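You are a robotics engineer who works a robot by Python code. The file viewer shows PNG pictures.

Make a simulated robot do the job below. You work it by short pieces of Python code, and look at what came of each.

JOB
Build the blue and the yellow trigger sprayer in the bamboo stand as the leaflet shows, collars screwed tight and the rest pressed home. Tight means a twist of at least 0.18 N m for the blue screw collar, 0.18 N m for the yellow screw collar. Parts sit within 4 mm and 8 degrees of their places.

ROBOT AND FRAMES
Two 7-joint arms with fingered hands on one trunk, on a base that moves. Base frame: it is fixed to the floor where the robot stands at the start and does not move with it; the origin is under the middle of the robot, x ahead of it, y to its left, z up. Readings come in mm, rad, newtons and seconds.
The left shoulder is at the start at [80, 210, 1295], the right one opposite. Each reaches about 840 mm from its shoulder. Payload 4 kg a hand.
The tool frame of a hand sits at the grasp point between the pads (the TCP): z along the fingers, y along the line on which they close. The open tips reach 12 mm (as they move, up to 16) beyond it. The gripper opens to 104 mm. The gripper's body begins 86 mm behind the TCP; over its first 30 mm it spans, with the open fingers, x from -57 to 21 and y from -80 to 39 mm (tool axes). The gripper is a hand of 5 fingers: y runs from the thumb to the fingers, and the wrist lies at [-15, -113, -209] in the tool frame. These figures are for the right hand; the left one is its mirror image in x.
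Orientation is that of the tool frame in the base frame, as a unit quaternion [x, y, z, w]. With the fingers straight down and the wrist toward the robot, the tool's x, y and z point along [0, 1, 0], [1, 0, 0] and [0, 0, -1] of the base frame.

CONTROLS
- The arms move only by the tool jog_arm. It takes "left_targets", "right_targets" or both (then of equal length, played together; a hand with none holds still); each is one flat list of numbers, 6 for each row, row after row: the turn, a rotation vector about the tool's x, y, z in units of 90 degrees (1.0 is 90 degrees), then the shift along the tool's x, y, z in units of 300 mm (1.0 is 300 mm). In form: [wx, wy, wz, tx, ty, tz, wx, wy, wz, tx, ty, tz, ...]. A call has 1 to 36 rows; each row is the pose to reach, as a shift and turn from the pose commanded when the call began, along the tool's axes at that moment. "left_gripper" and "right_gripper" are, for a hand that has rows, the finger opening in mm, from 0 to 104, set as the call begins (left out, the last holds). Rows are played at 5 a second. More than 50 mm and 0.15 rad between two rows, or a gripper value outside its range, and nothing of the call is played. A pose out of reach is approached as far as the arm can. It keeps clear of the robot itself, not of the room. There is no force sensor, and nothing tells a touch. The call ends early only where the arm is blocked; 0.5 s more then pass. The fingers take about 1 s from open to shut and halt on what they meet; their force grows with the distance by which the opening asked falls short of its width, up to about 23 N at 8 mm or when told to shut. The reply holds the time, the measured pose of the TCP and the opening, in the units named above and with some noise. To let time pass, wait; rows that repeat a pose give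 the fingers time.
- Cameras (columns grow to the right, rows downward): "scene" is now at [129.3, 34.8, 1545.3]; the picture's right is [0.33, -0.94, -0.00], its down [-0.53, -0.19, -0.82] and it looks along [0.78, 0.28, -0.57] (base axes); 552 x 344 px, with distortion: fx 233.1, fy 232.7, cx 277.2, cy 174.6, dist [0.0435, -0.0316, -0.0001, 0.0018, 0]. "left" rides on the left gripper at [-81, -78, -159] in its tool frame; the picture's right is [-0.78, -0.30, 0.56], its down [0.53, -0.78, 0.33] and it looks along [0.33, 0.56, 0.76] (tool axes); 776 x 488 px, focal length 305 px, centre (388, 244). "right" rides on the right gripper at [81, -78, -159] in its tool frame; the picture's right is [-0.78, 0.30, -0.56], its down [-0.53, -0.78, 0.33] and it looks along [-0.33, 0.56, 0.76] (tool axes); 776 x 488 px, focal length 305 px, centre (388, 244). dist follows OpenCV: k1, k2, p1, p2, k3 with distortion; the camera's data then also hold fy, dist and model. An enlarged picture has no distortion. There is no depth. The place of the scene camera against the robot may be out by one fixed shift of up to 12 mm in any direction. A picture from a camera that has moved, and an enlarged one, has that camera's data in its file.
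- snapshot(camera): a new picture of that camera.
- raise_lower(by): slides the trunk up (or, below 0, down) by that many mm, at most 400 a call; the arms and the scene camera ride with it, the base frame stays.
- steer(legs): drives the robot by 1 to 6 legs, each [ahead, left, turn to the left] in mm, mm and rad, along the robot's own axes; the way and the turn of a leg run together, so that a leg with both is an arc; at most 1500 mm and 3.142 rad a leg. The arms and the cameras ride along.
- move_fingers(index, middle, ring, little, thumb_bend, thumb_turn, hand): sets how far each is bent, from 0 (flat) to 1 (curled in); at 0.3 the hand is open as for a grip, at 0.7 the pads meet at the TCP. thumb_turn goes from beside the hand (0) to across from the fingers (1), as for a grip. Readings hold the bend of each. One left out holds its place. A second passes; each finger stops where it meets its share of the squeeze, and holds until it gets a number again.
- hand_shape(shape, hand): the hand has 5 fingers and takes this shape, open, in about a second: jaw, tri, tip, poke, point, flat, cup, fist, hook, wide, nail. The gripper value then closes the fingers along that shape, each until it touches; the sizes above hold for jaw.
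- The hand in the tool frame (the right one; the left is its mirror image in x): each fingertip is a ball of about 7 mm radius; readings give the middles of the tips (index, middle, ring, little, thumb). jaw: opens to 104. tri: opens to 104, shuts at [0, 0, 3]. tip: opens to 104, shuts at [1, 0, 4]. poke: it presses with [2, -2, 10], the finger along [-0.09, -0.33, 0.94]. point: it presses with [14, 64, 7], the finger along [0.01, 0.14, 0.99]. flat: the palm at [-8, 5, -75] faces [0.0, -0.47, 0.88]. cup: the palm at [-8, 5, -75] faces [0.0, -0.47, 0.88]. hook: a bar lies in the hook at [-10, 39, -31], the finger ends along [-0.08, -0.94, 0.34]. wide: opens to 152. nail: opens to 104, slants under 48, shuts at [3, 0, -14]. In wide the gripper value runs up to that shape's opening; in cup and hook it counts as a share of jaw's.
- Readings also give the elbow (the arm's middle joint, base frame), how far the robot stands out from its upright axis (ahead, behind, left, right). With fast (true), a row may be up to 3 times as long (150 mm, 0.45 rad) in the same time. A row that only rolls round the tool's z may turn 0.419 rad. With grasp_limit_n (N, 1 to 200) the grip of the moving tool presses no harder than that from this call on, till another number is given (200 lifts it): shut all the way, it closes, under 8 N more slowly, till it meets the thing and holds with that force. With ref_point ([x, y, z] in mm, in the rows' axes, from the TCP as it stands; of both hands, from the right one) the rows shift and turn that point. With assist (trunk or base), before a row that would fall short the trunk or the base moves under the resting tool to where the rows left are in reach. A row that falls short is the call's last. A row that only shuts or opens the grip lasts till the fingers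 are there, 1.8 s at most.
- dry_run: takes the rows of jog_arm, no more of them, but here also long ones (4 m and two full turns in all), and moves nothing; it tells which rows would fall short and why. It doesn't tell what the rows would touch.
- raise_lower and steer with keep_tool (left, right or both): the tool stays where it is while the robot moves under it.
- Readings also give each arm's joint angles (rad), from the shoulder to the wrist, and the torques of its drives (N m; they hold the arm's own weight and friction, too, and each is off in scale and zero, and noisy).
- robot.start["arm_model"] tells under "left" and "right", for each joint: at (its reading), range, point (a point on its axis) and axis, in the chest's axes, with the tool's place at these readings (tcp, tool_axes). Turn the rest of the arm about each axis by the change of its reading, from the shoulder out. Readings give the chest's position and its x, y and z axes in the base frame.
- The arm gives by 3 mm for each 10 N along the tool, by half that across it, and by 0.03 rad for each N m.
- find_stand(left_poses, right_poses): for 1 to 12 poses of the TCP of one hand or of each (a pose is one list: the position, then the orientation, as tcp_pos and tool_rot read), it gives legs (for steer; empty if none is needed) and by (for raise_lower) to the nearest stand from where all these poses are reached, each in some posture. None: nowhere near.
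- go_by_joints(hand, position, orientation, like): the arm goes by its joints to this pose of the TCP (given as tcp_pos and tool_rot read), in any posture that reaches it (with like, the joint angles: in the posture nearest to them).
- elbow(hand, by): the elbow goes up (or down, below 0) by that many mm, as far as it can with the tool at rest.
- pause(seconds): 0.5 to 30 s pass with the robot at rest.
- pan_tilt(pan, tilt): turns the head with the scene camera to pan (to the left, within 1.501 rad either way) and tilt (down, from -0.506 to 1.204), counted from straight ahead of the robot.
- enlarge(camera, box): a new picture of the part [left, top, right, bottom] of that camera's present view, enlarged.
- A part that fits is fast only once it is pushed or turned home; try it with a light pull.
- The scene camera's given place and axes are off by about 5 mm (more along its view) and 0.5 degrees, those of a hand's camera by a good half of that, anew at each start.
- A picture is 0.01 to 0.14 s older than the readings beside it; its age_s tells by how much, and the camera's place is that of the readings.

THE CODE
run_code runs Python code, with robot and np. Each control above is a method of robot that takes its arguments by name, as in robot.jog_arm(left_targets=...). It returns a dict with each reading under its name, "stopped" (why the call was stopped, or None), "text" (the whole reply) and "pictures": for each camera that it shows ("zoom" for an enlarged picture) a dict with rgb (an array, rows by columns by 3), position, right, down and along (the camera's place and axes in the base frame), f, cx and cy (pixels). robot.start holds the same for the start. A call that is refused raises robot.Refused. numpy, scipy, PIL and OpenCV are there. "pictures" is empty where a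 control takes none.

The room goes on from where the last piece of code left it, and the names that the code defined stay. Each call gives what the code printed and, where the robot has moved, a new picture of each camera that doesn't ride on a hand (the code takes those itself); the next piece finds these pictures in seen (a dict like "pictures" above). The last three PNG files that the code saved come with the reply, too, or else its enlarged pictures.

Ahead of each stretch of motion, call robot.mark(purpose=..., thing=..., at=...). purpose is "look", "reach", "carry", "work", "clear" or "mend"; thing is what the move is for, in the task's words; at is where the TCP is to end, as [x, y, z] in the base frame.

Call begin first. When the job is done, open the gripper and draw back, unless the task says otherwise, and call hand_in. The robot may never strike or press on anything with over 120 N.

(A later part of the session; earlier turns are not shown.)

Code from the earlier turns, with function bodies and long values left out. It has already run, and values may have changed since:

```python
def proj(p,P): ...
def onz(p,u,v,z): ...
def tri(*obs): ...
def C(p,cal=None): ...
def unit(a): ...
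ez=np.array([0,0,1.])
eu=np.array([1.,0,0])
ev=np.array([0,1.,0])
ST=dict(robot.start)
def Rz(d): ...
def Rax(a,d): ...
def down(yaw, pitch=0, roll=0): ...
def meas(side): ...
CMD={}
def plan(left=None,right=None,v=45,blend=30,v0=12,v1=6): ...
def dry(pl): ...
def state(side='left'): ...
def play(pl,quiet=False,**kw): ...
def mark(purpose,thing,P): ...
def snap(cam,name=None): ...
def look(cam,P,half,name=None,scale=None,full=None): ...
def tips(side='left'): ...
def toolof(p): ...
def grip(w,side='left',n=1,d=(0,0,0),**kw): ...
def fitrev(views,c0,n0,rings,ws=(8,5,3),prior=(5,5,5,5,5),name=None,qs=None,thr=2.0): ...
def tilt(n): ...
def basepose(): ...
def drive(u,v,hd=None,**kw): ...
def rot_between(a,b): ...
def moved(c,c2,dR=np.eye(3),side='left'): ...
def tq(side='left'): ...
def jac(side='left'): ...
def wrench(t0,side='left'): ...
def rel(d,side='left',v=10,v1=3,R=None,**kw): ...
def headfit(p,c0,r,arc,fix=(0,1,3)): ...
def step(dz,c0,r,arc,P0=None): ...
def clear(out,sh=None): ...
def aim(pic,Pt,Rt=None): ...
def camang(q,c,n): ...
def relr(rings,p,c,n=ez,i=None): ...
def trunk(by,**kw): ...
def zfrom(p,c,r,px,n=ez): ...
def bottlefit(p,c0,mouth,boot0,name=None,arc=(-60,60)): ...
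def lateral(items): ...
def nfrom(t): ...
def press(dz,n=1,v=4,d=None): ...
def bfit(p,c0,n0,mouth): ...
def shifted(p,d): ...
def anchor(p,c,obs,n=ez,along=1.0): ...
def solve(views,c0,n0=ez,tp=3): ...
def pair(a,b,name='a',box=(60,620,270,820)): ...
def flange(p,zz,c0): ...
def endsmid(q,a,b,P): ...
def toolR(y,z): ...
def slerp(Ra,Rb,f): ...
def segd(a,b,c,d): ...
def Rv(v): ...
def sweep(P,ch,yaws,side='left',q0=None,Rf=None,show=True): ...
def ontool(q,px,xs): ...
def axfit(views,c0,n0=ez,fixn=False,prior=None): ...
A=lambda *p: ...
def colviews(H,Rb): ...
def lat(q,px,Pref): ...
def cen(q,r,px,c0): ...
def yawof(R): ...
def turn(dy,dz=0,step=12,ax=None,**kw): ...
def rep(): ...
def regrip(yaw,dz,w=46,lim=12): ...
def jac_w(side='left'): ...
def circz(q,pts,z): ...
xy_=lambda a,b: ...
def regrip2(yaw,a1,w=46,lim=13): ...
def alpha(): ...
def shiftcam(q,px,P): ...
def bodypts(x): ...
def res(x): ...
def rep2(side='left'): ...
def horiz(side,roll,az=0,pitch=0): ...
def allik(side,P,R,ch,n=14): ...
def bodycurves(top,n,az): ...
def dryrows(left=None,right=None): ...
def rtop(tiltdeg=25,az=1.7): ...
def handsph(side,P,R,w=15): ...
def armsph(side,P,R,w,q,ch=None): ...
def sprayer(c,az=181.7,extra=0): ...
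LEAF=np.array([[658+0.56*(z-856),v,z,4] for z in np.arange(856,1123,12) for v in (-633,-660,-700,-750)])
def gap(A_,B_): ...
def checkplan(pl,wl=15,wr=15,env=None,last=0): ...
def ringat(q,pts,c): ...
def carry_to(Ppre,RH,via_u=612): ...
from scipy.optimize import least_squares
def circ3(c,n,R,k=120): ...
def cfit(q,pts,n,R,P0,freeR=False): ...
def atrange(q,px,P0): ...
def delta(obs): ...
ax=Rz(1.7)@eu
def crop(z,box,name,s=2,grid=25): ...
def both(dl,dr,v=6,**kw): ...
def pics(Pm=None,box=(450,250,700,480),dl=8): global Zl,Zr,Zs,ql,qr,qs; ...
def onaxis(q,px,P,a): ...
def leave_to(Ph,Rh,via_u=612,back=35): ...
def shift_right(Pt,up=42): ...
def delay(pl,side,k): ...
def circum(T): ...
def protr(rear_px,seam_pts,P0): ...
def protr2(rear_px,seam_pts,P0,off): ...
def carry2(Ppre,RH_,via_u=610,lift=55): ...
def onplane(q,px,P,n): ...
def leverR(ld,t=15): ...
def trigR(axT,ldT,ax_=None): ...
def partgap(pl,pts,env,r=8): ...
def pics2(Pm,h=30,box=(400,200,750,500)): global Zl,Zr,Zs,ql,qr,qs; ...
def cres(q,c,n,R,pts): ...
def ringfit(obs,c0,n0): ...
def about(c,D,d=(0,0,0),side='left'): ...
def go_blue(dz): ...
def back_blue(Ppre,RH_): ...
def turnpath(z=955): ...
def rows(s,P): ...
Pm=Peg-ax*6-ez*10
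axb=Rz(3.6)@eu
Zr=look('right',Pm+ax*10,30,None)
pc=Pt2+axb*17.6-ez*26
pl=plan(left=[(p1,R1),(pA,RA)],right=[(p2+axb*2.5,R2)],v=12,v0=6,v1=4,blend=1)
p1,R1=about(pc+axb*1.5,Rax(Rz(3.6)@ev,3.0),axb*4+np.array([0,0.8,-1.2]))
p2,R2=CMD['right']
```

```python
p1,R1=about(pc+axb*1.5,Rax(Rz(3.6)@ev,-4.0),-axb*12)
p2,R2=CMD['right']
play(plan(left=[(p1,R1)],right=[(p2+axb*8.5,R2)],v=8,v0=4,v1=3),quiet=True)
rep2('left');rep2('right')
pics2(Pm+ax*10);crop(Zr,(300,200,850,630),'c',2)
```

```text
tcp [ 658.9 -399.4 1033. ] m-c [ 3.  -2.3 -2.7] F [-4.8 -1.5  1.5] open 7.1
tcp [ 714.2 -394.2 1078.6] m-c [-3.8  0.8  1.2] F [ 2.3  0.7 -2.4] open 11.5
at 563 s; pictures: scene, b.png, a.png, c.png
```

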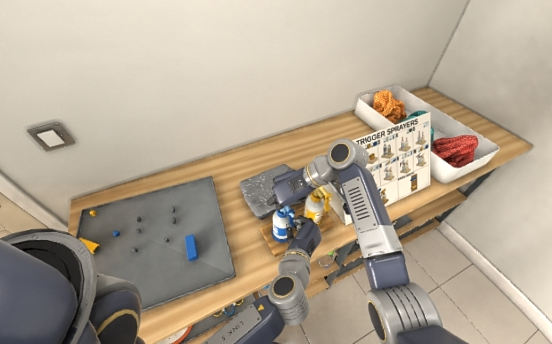

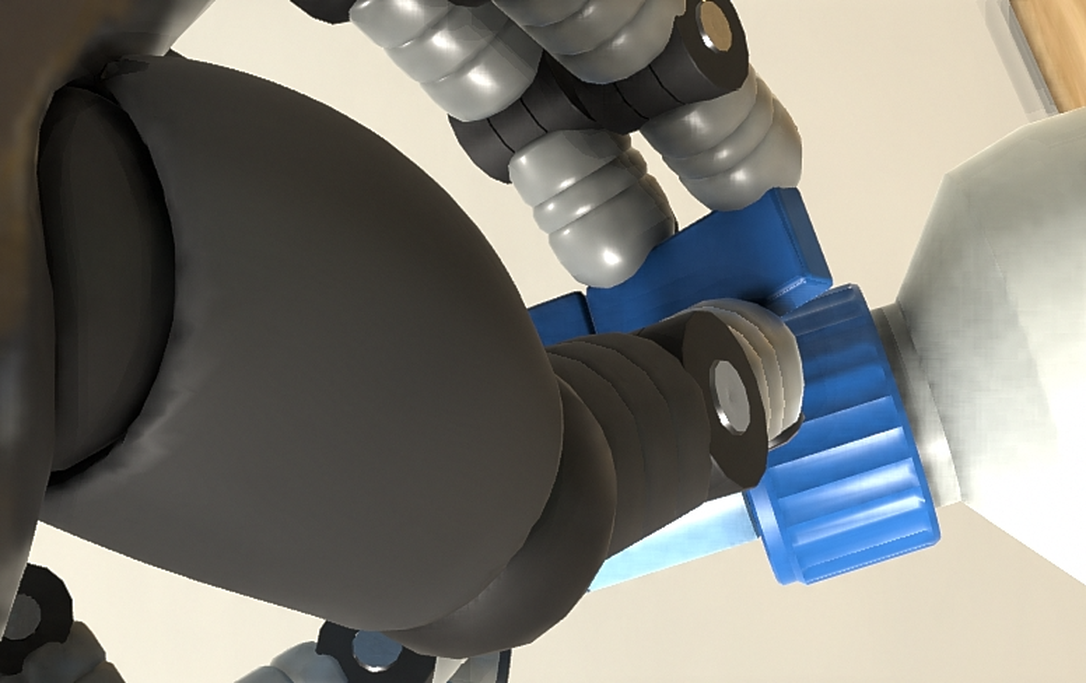

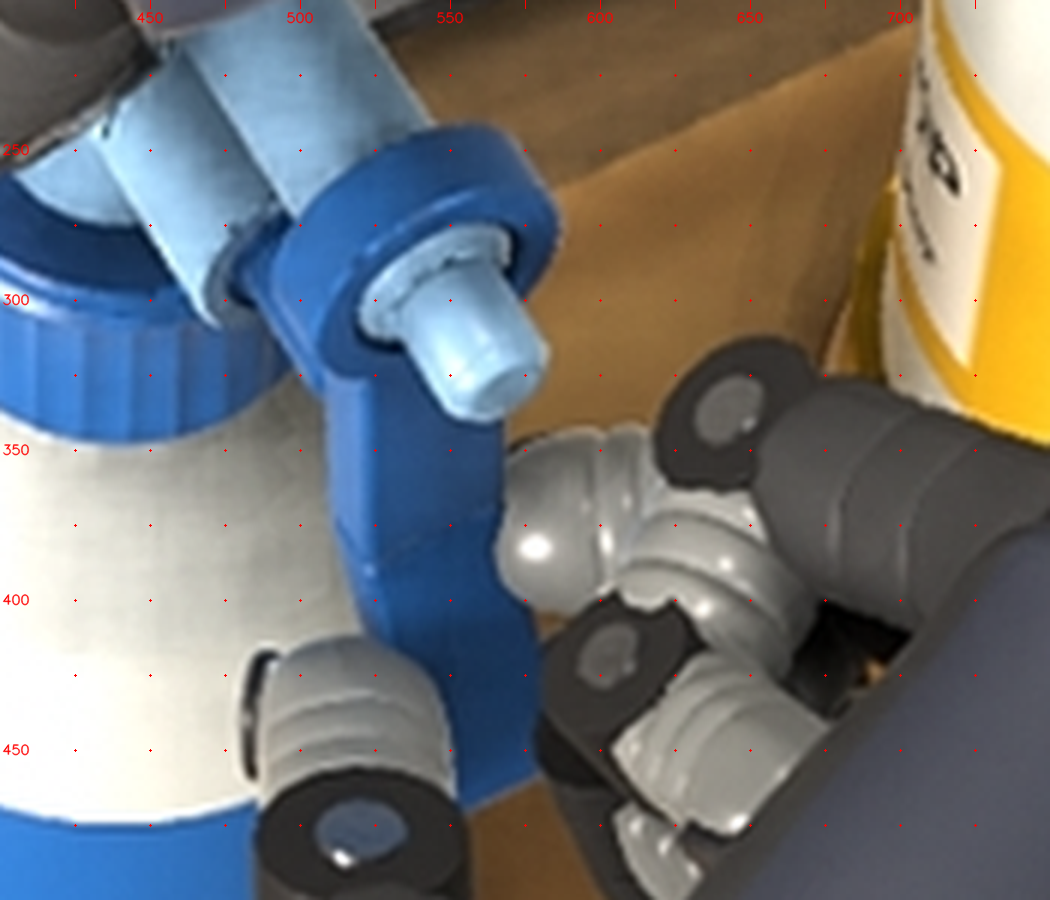

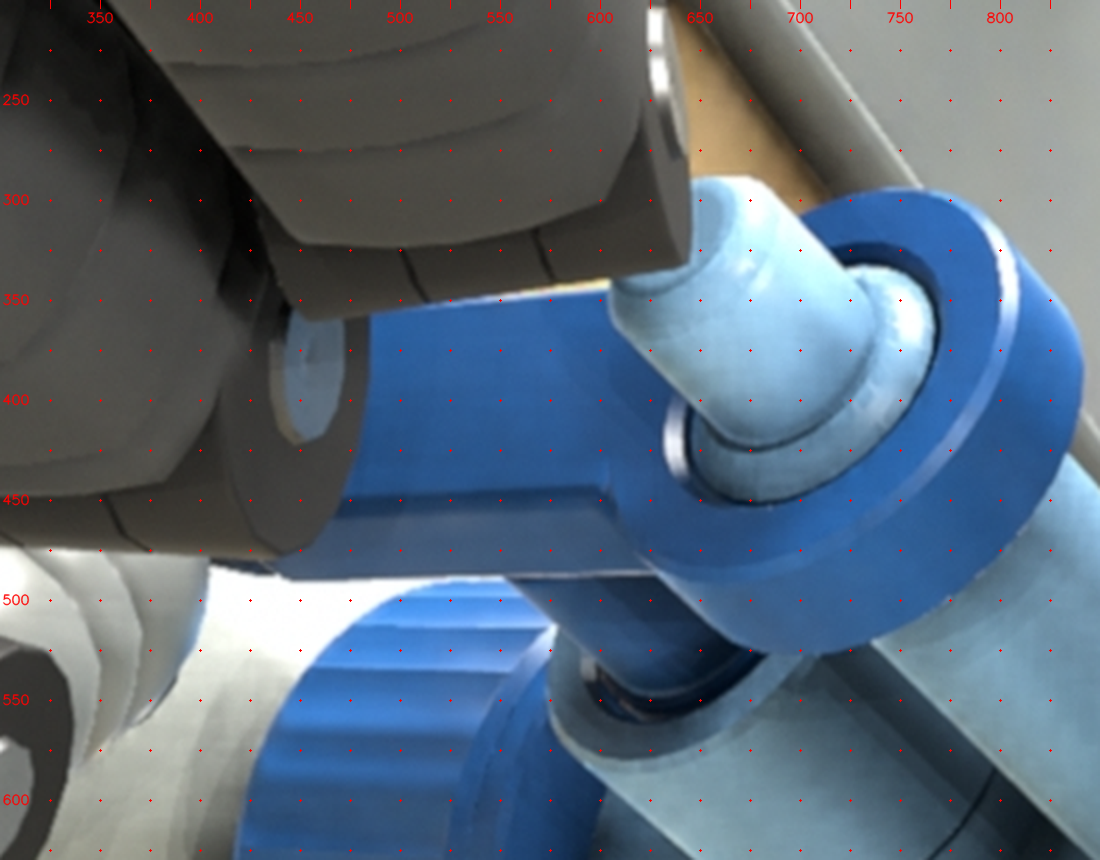

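```python
mark('clear','blue trigger',CMD['left'][0]-ax*40)
both(axb*3,-axb*4.2+ez*0.6,v=10)
grip(36,n=1,quiet=True,grasp_limit_n=30)
p,R=CMD['left']
Rn=down(5);Ph=np.array([983,129,912.])
W=[(p-ax*42,R),(np.array([612,-370,1040.]),slerp(down(-88),R,0.85)),(np.array([625,-305,1045.]),slerp(down(-80),R,0.45)),(np.array([695,-215,1050.]),down(-55)),(np.array([860,-20,1000.]),down(-22)),(Ph+ez*30,Rn),(Ph,Rn)]
pl=plan(left=W,v=42,v0=8,blend=25);dry(pl)
ENV=np.vstack([sprayer((716,-393.4),182,2),sprayer((719,-518),181,2),LEAF]);checkplan(pl,36,15,ENV)
mark('reach','blue nozzle',Ph)
play(pl)
Zl=look('left',np.array([983,126,876.]),22,'b');ql=C(Zl)
Zs=look('scene',np.array([690,-455,1060.]),80,'a')
```

```text
26 rows; every row is in reach
left fingertips at the last pose, as now bent (base frame): [[982.0, 264.0, 907.0], [978.0, 282.0, 907.0], [944.0, 290.0, 968.0], [939.0, 301.0, 974.0], [930.0, 261.0, 908.0]]
arm-arm (41, 14, 7) row 7 of 26
left-env (6, 2, 38) row 0 of 26
right-env (999,) row 0 of 26
{'left': array([ 0.97,  0.55,  0.52,  0.97,  0.12, -0.92, -0.67]), 'right': array([-0.37,  0.77, -0.16,  1.1 ,  0.85, -1.61, -1.84])}
t 572.2 left tcp [984.4 127.1 910.6] meas-cmd [ 1.4 -1.9 -1.4] rot [-0.01 -0.32 -0.23] open 35.7 q [0.967, 0.541, 0.515, 0.984, 0.134, -0.923, -0.674] elb [ 621.  -47. 1130.] chest z 1398.4
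at 572 s; pictures: scene, b.png, a.png
```

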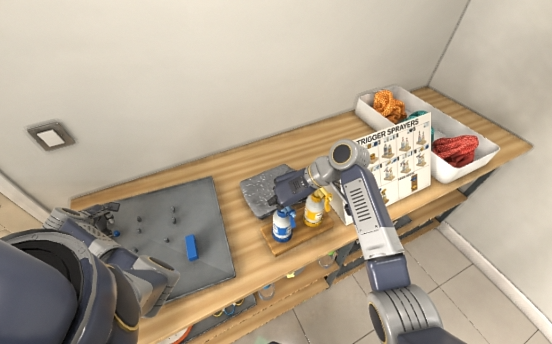

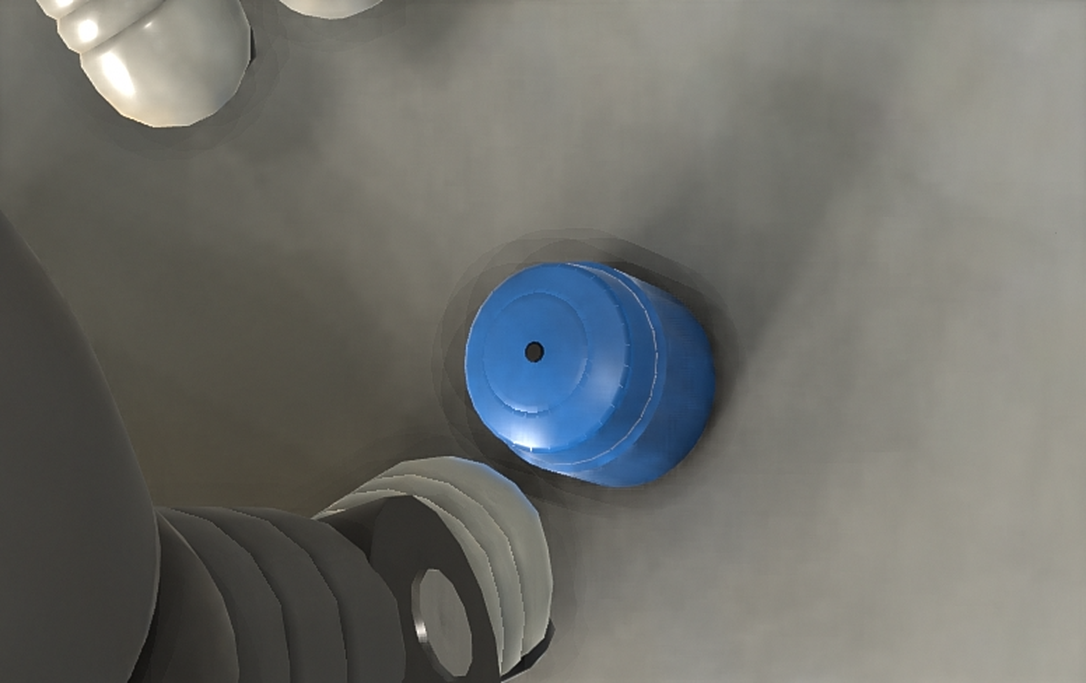

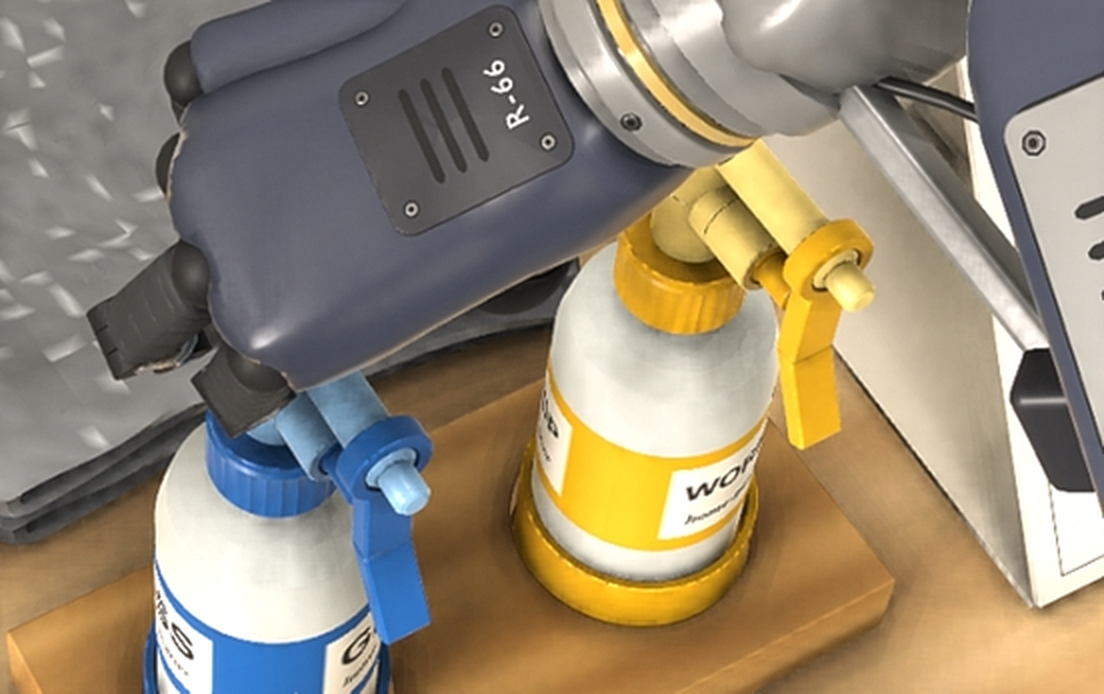

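```python
base=[(690,310),(708,340),(715,380),(706,425),(680,465),(630,487)]
skirt=[(598,268),(635,295),(657,355),(645,412),(610,450),(565,465)]
cap=[(467,360),(485,300),(550,264),(605,282),(629,350),(605,420),(540,450),(485,420)]
cb,rb=circz(ql,base,867.);print(cb,rb)
for nm,pts in (('skirt',skirt),('cap',cap)): print(nm,ringat(ql,pts,cb))
print(min((np.linalg.norm(onz(ql,535,352,z)[:2]-cb[:2]),z) for z in np.arange(870,895,.25)))
print(toolof(Zl)[0])
```

```text
[980.18 124.03 867.  ] 8.84822884133024
skirt ((array([980.26, 124.02, 877.  ]), np.float64(8.327886575850604)), np.float64(0.08400885436093943))
cap ((array([980.31, 123.91, 880.75]), np.float64(7.68818205475245)), np.float64(0.17596903983320947))
(np.float64(0.0889867388171121), np.float64(882.75))
[983.68 127.04 910.4 ]
at 572 s; pictures: none, as the robot has not moved
```

```python
Nz=np.array([980.25,124.0,867.])
Pt=np.array([*(Nz-Rn@np.array([-.5,.8,0]))[:2],878.6]);Pc,_=aim(Zl,Pt)
T0=tq('left')
play(plan(left=[(Pc+ez*10,Rn),(Pc,Rn)],v=16,v0=8,v1=4,blend=4),left_gripper=32,quiet=True);rep2('left')
Zl=look('left',Nz+ez*8,22,'a');ql=C(Zl);Pt_,Rt_=toolof(Zl);print(Pt_,(Rt_.T@(tips('left')[[0,1,4]]-Pt_).T).T)
```

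```text
tcp [980.  125.1 878.7] m-c [ 1.3 -1.2 -1.5] F [-0.6 -0.2  0.6] open 32.1
[978.96 125.27 879.34] [[ -8.8   24.15   4.36]
 [  9.2   23.84   4.46]
 [ -0.35 -22.85   4.13]]
at 573 s; pictures: scene, a.png
```

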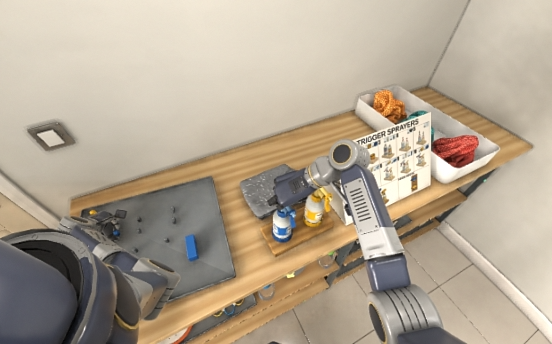

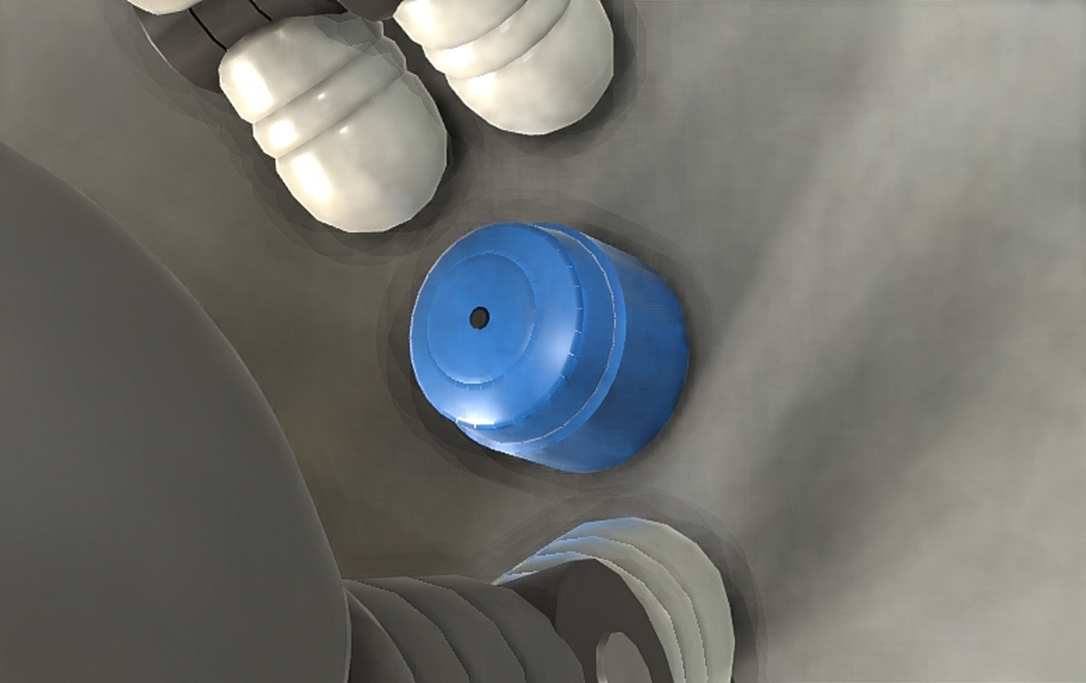

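```python
e=Rt_.T@(onz(ql,480,318,882.8)-Pt_);print(e)
d=Rt_@np.array([np.clip(e[0]+.3,-2.5,2.5),np.clip(e[1]-1,-2.5,2.5),0.4])
grip(0,n=3,d=d,grasp_limit_n=9,quiet=True);rep2('left')
Zl=look('left',Nz+ez*8,22,'a');Pg_,Rg_=toolof(Zl);tt=(Rg_.T@(tips('left')[[0,1,4]]-meas('left')[0]).T).T;print(Pg_,tt,circum(tt))
mark('carry','blue nozzle',np.array([635,-395,1080.]))
rel(ez*22,v=14,v1=10,quiet=True)
Zl=look('left',meas('left')[0]-ez*4,22,'b');ql=C(Zl);Pt_,Rt_=toolof(Zl);print(ST['left_opening'])
Zr=look('right',np.array([675,-394,1070.]),35,'c');qr=C(Zr)
```

```text
[-0.98  1.75 -3.45]
tcp [980.7 122.2 878.7] m-c [ 1.2 -3.6 -1.1] F [-0.7  0.1 -0.1] open 7.7
[980.22 121.65 879.75] [[ -8.9    7.2    5.1 ]
 [  9.    10.7    5.5 ]
 [ -0.1  -16.5    3.01]] (array([ 2.22, -2.15]), np.float64(14.5326347780162))
9.6
at 576 s; pictures: scene, a.png, b.png, c.png
```

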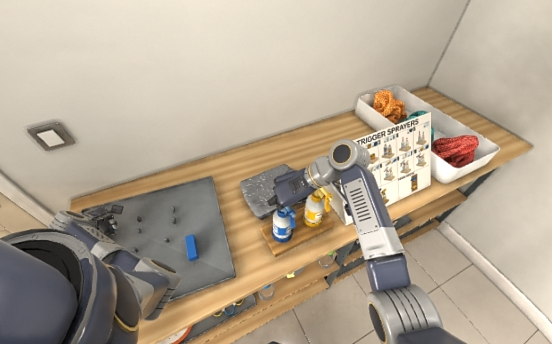

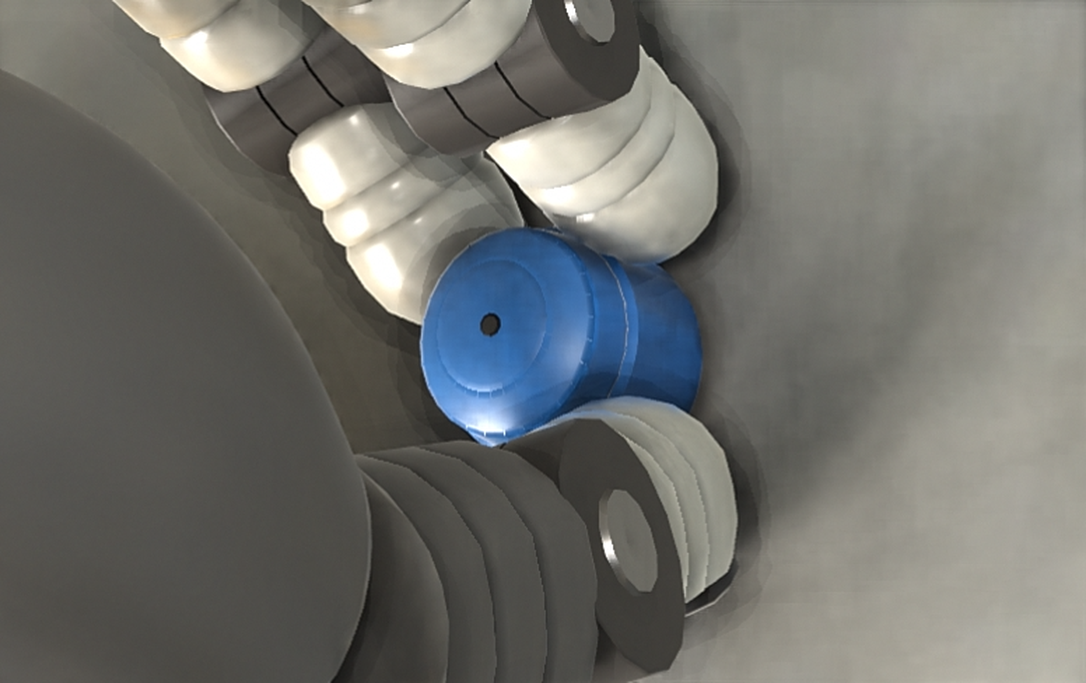

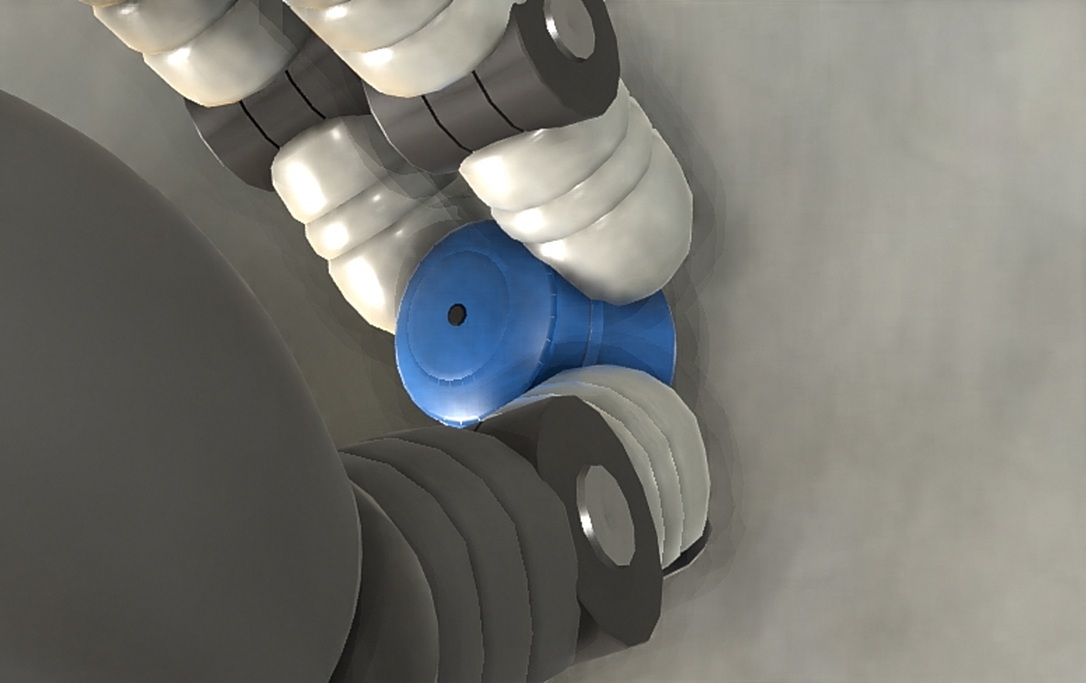

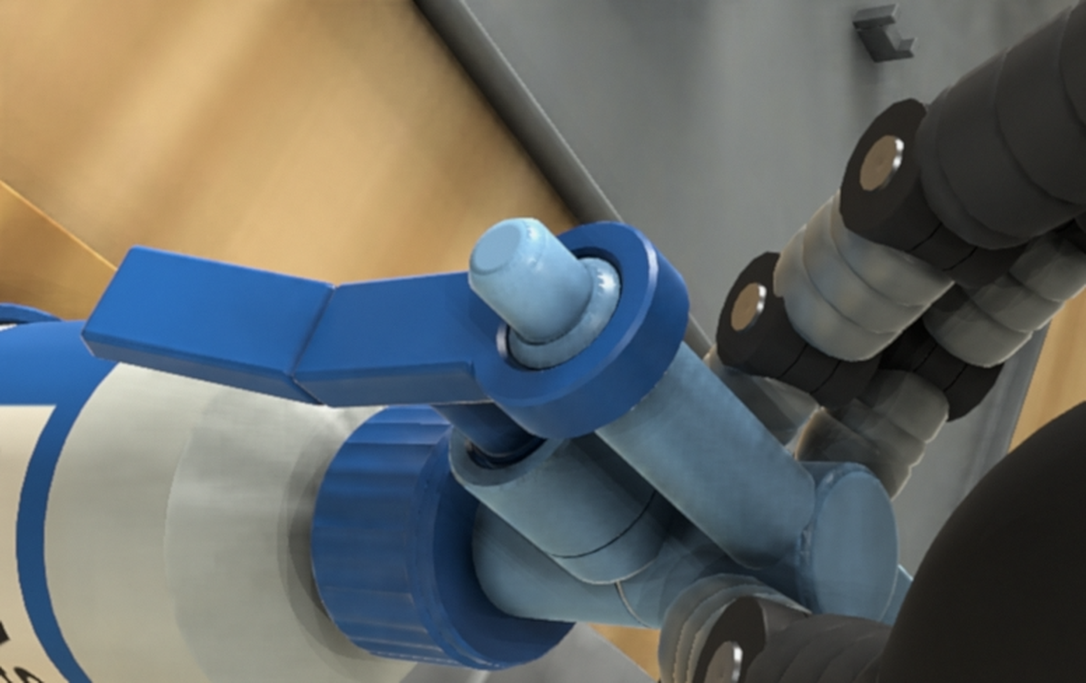

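```python
tt=(Rt_.T@(tips('left')[[0,1,4]]-meas('left')[0]).T).T;print(tt,circum(tt))
Zl=look('left',meas('left')[0]-ez*4,22,'b');ql=C(Zl);Pt_,Rt_=toolof(Zl)
crop(Zl,(370,190,730,470),'a',3)
```

```text
[[ -8.01   5.09   2.19]
 [  8.98  11.61   4.4 ]
 [ -1.39 -13.6    2.1 ]] (array([ 4.13, -1.13]), np.float64(13.635443569869901))
at 576 s; pictures: b.png, a.png
```

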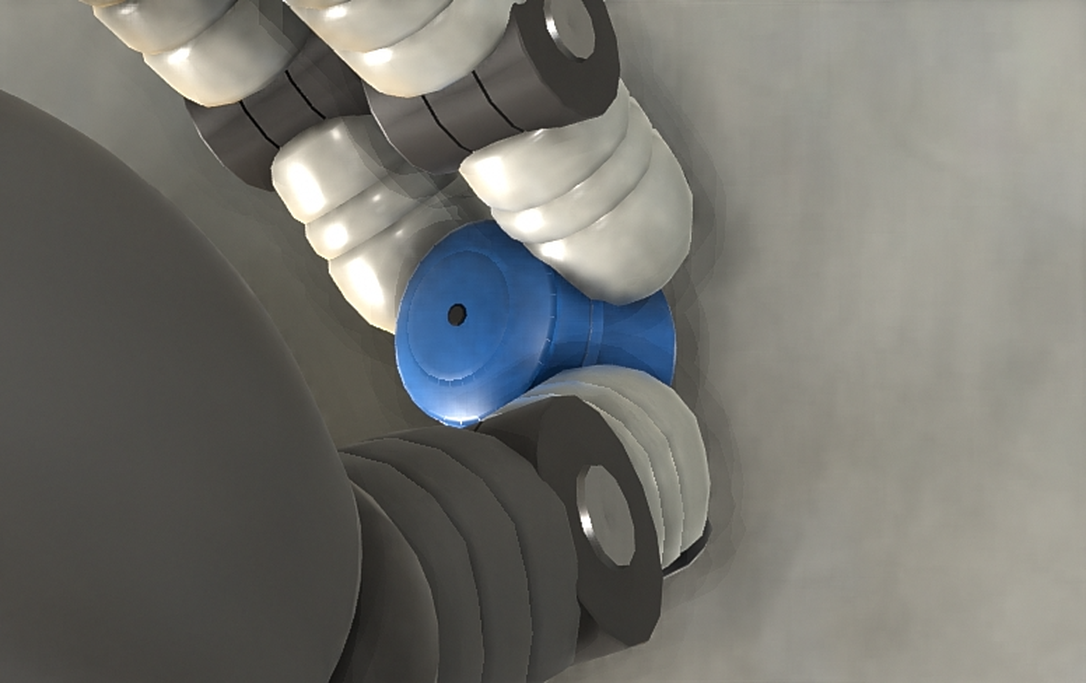

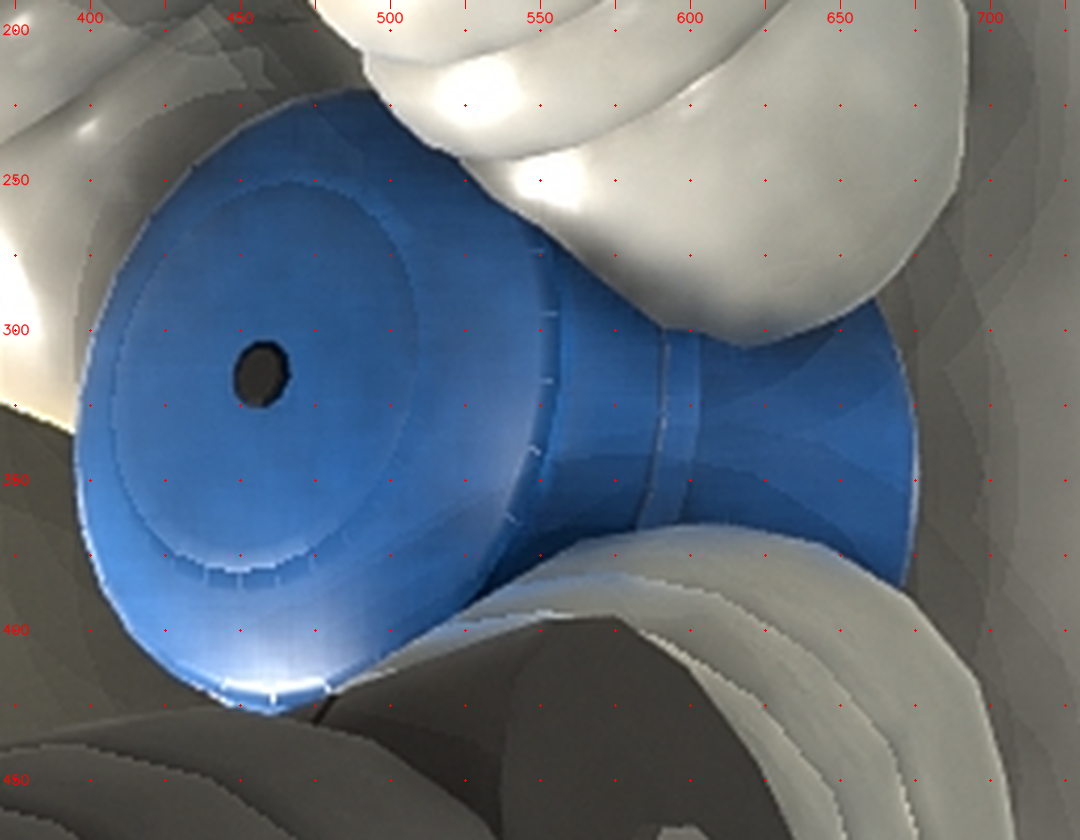

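```python
flat=[(408,325),(420,280),(462,250),(495,265),(509,305),(495,352),(450,380),(420,365)]
cap=[(395,345),(408,285),(450,235),(490,221),(555,295),(547,345),(525,390),(460,424),(415,402)]
c0=Pt_+Rt_@np.array([4,-1,-1.3]);d0=unit(c0-ql['position']);a_=unit(np.cross(d0,ez));b_=np.cross(d0,a_)
def f(x):
    n=unit(ez+x[2]*eu+x[3]*ev);c=c0+x[0]*a_+x[1]*b_
    r1=cres(ql,c,n,7.7+x[4],cap);r2=cres(ql,c+n*2,n,4.85+x[5],flat)
    r3=cres(ql,c-n*13.7,n,8.85+x[4],[(663,292),(674,325),(676,350),(671,383)])
    r4=(np.array(proj(ql,c+n*2))-(457,314))/13
    return np.r_[r1,r2,r3,r4,x[4:]*.2]
s=least_squares(f,np.zeros(6));x=s.x;n=unit(ez+x[2]*eu+x[3]*ev);c=c0+x[0]*a_+x[1]*b_
nT=Rt_.T@(-n);baseT=Rt_.T@(c-n*13.7-Pt_);print(x.round(2),np.abs(s.fun).max(),nT,Rt_.T@(c-Pt_),baseT)
Zs=look('scene',np.array([660,-396,1075.]),25,None);qs=C(Zs);crop(Zs,(400,200,750,500),'a',3)
print(onz(qr,496,249,1080),onz(qr,852,545,1086.5))
```

```text
[ 3.55 -1.01  0.06  0.07  0.05  0.06] 0.12176362509156158 [-0.06 -0.07  1.  ] [ 2.2   2.17 -1.89] [ 1.31  1.17 11.75]
[ 656.32 -396.77 1080.  ] [ 715.38 -394.85 1086.5 ]
at 576 s; pictures: a.png
```

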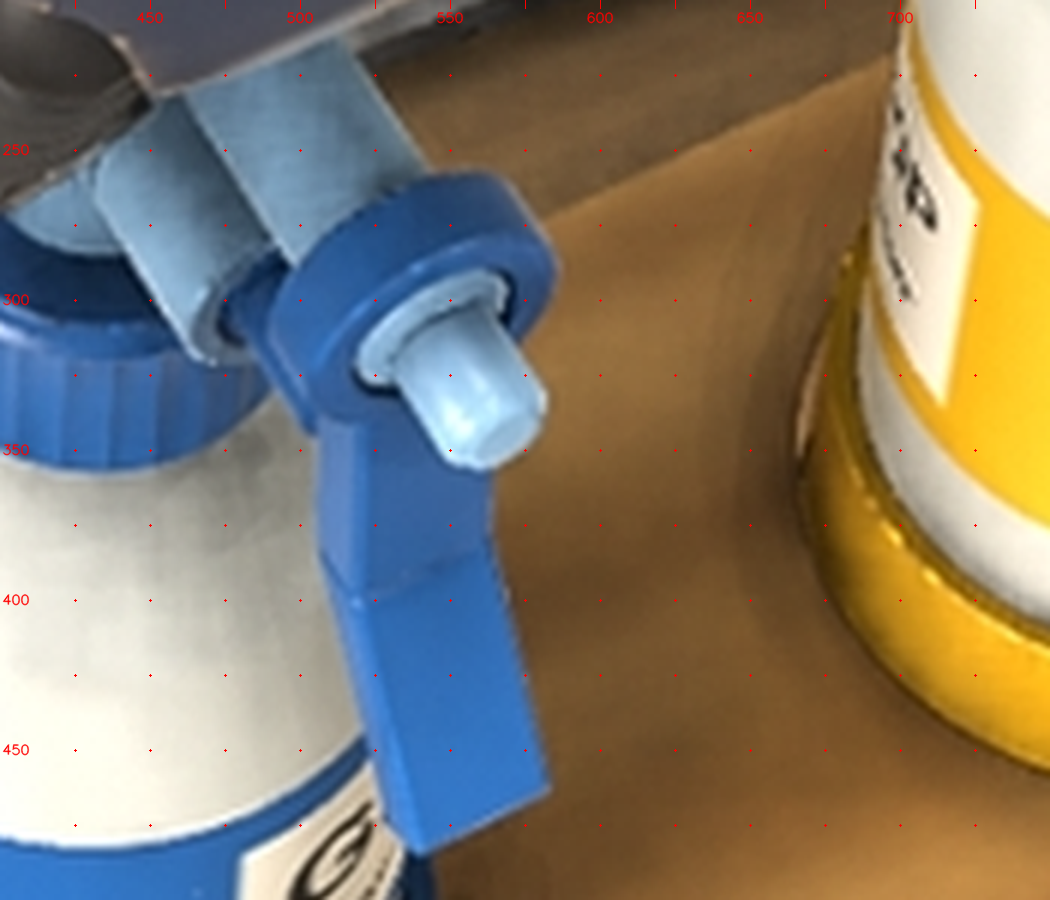

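```python
Peg,e=tri((qr,496,249),(qs,568,344));print(Peg,e)
R1=horiz('left',90,1.7);RHn=rot_between(R1@nT,ax)@R1
Ppre=Peg-ax*9-RHn@baseT+np.array([-1,3.4,3.4-.7]);print(Ppre)
W=carry2(Ppre,RHn,via_u=610,lift=35)
pl=plan(left=W,v=38,v0=10);dry(pl);checkplan(pl,10,15,ENV)
```

```text
[ 656.39 -396.98 1080.36] [0.3, 0.3]
[ 634.81 -392.17 1080.99]
31 rows; every row is in reach
left fingertips at the last pose, as now bent (base frame): [[690.0, -304.0, 1071.0], [691.0, -311.0, 1088.0], [619.0, -300.0, 1098.0], [613.0, -301.0, 1110.0], [687.0, -285.0, 1078.0]]
arm-arm (41, 2, 5) row 30 of 31
left-env (8, 0, 45) row 30 of 31
right-env (999,) row 0 of 31
{'left': array([-0.17, -0.28, -0.64,  1.62, -1.94, -0.94,  0.21]), 'right': array([-0.37,  0.77, -0.16,  1.1 ,  0.85, -1.61, -1.84])}
at 576 s; pictures: scene
```

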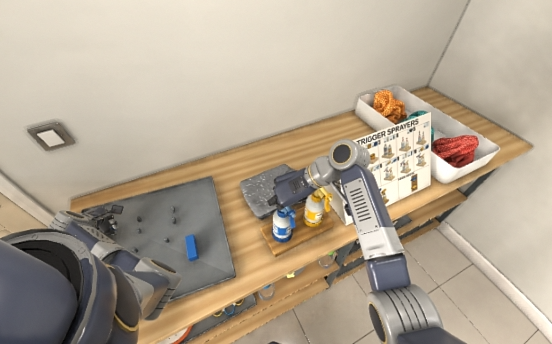

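```python
def holepx():
    f_=snap('left');g=f_['rgb'].astype(float)[270:330,370:430];b=(g[...,2]-g[...,0]>45)
    ys,xs=np.nonzero(b);return np.array([xs.mean(),ys.mean(),len(xs)])
h0=holepx()
mark('carry','blue nozzle',Ppre)
play({'left':pl['left'][:11]},quiet=True);h1=holepx();print(h0,h1,CMD['left'][0])
if np.abs(h1-h0)[:2].max()<1.5:
    play({'left':pl['left'][11:]})
    Pm=Peg-ax*8
    def pics3(Pm):
        global Zs,Zl,Zr,qs,ql,qr
        Zs=look('scene',Pm,25,None);Zl=look('left',Pm+ax*5,22,'b');Zr=look('right',Pm,22,'c');crop(Zs,(400,200,750,500),'a',3)
        qs,ql,qr=C(Zs),C(Zl),C(Zr)
    pics3(Pm)
```

```text
[ 18.58  27.55 332.  ] [ 34.27  34.36 862.  ] [ 778.41 -112.82 1045.11]
at 579 s; pictures: scene
```

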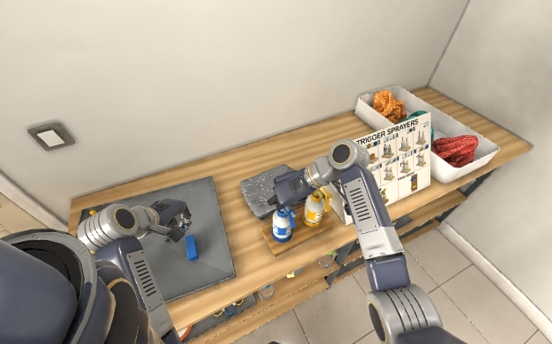

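```python
P_,R_=meas('left')
Zl=look('left',P_+R_@np.array([0,0,4.]),22,'b');print(ST['left_opening'],(R_.T@(tips('left')[[0,1,4]]-P_).T).T)
```

```text
8.1 [[ -8.7   5.3   2.7]
 [  9.   11.6   4.4]
 [ -0.2 -15.5   3.5]]
at 579 s; pictures: b.png
```

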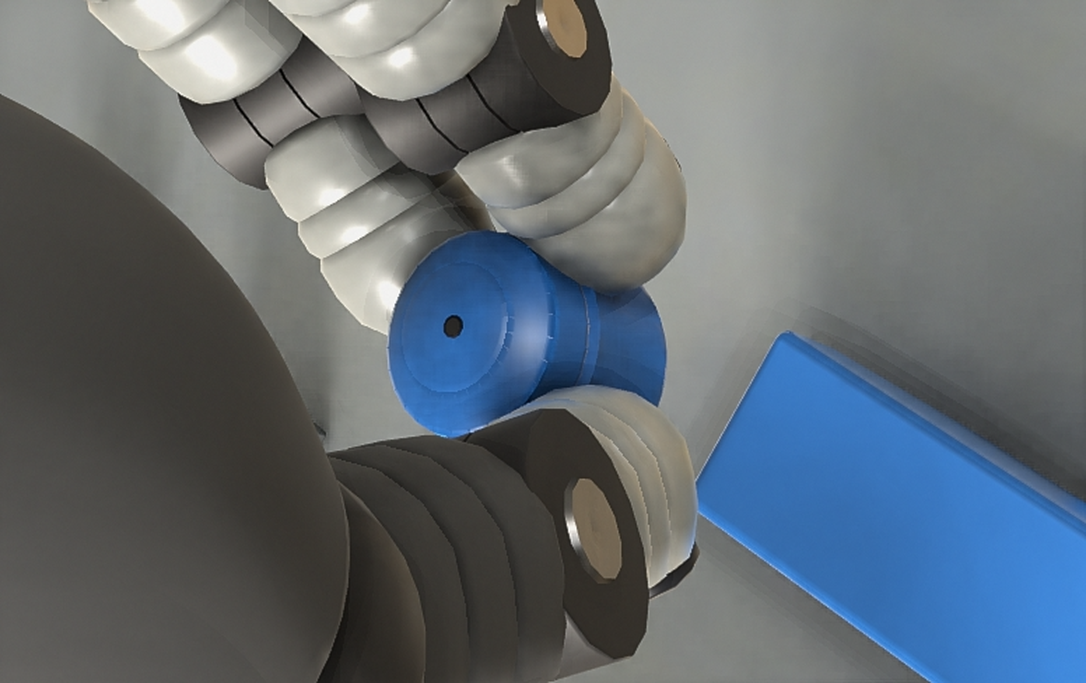

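```python
play({'left':pl['left'][11:]})
Pm=Peg-ax*8
def pics3(Pm):
    global Zs,Zl,Zr,qs,ql,qr
    Zs=look('scene',Pm,25,None);Zl=look('left',Pm+ax*5,22,'b');Zr=look('right',Pm,22,'c');crop(Zs,(400,200,750,500),'a',3)
    qs,ql,qr=C(Zs),C(Zl),C(Zr)
pics3(Pm)
```

```text
t 583.5 left tcp [ 634.7 -395.3 1077.5] meas-cmd [-0.1 -3.1 -3.5] rot [ 0.26  0.12 -0.22] open 9.3 q [-0.225, -0.269, -0.606, 1.618, -1.913, -0.949, 0.208] elb [ 442.   28. 1114.] chest z 1397.7
at 584 s; pictures: scene, b.png, c.png, a.png
```

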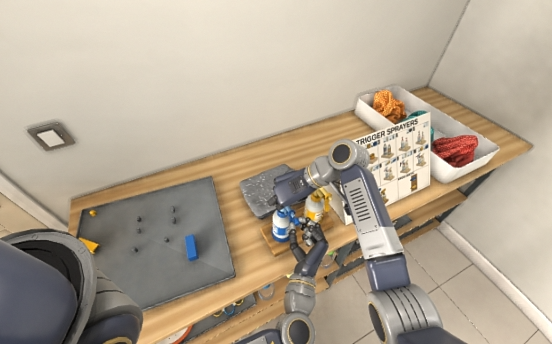

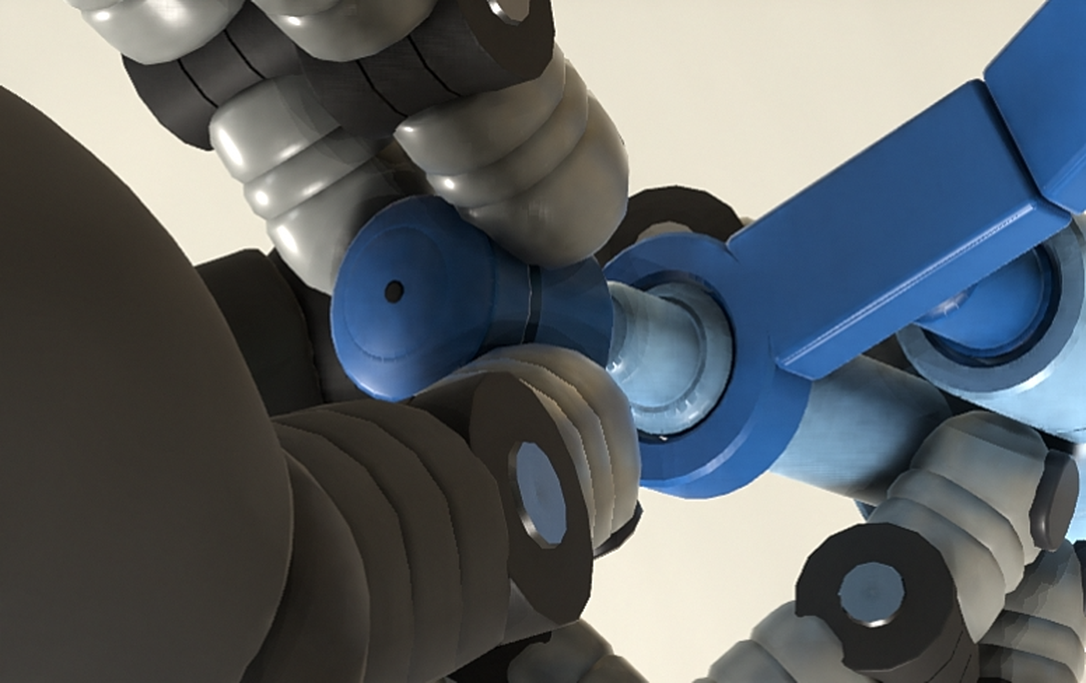

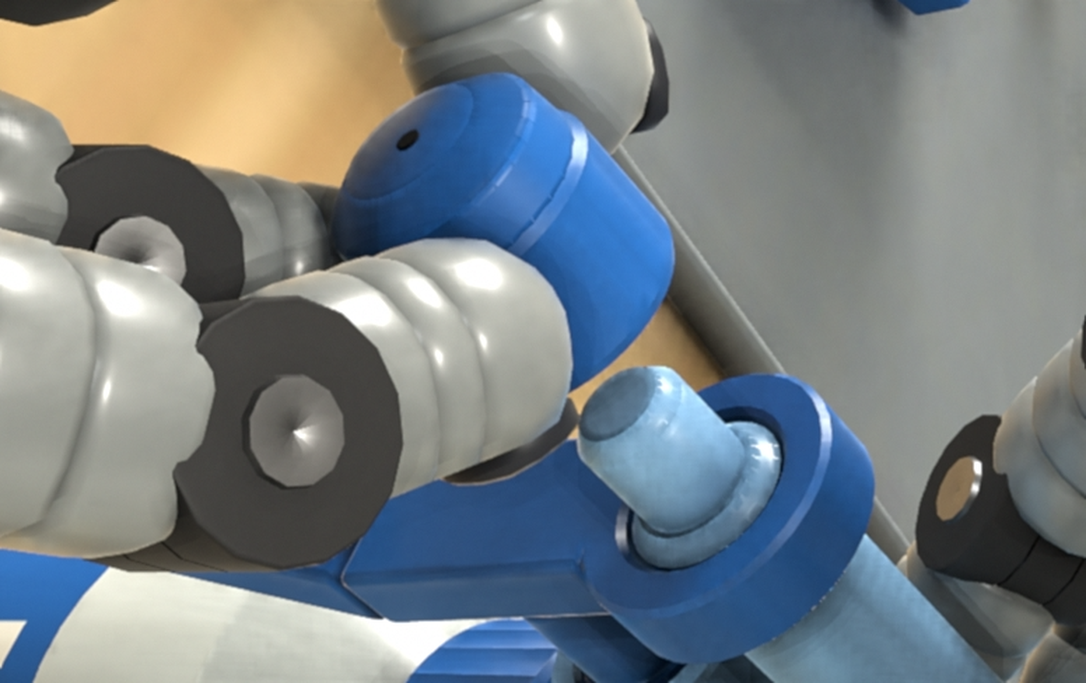

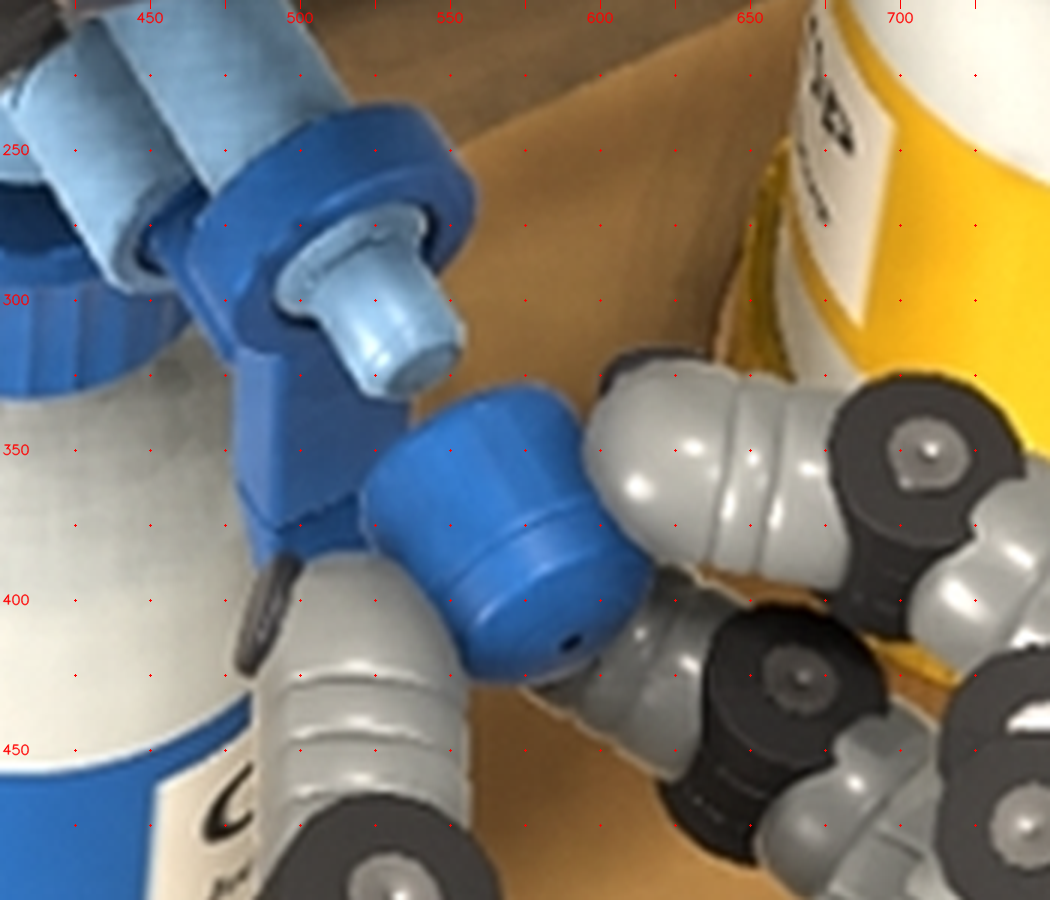

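```python
import inspect
pics3(Pm)
state('left');state('right')
```

```text
t 583.5 left tcp [ 634.7 -395.3 1077.5] meas-cmd [-0.1 -3.1 -3.5] rot [ 0.26  0.12 -0.22] open 9.3 q [-0.225, -0.269, -0.606, 1.618, -1.913, -0.949, 0.208] elb [ 442.   28. 1114.] chest z 1397.7
t 583.5 right tcp [ 712.5 -395.  1079.8] meas-cmd [-1.3  0.3  1.8] rot [0.05 0.1  0.16] open 12.9 q [-0.372, 0.761, -0.159, 1.122, 0.845, -1.616, -1.834] elb [ 365. -436. 1168.] chest z 1397.7
at 584 s; pictures: b.png, c.png, a.png
```

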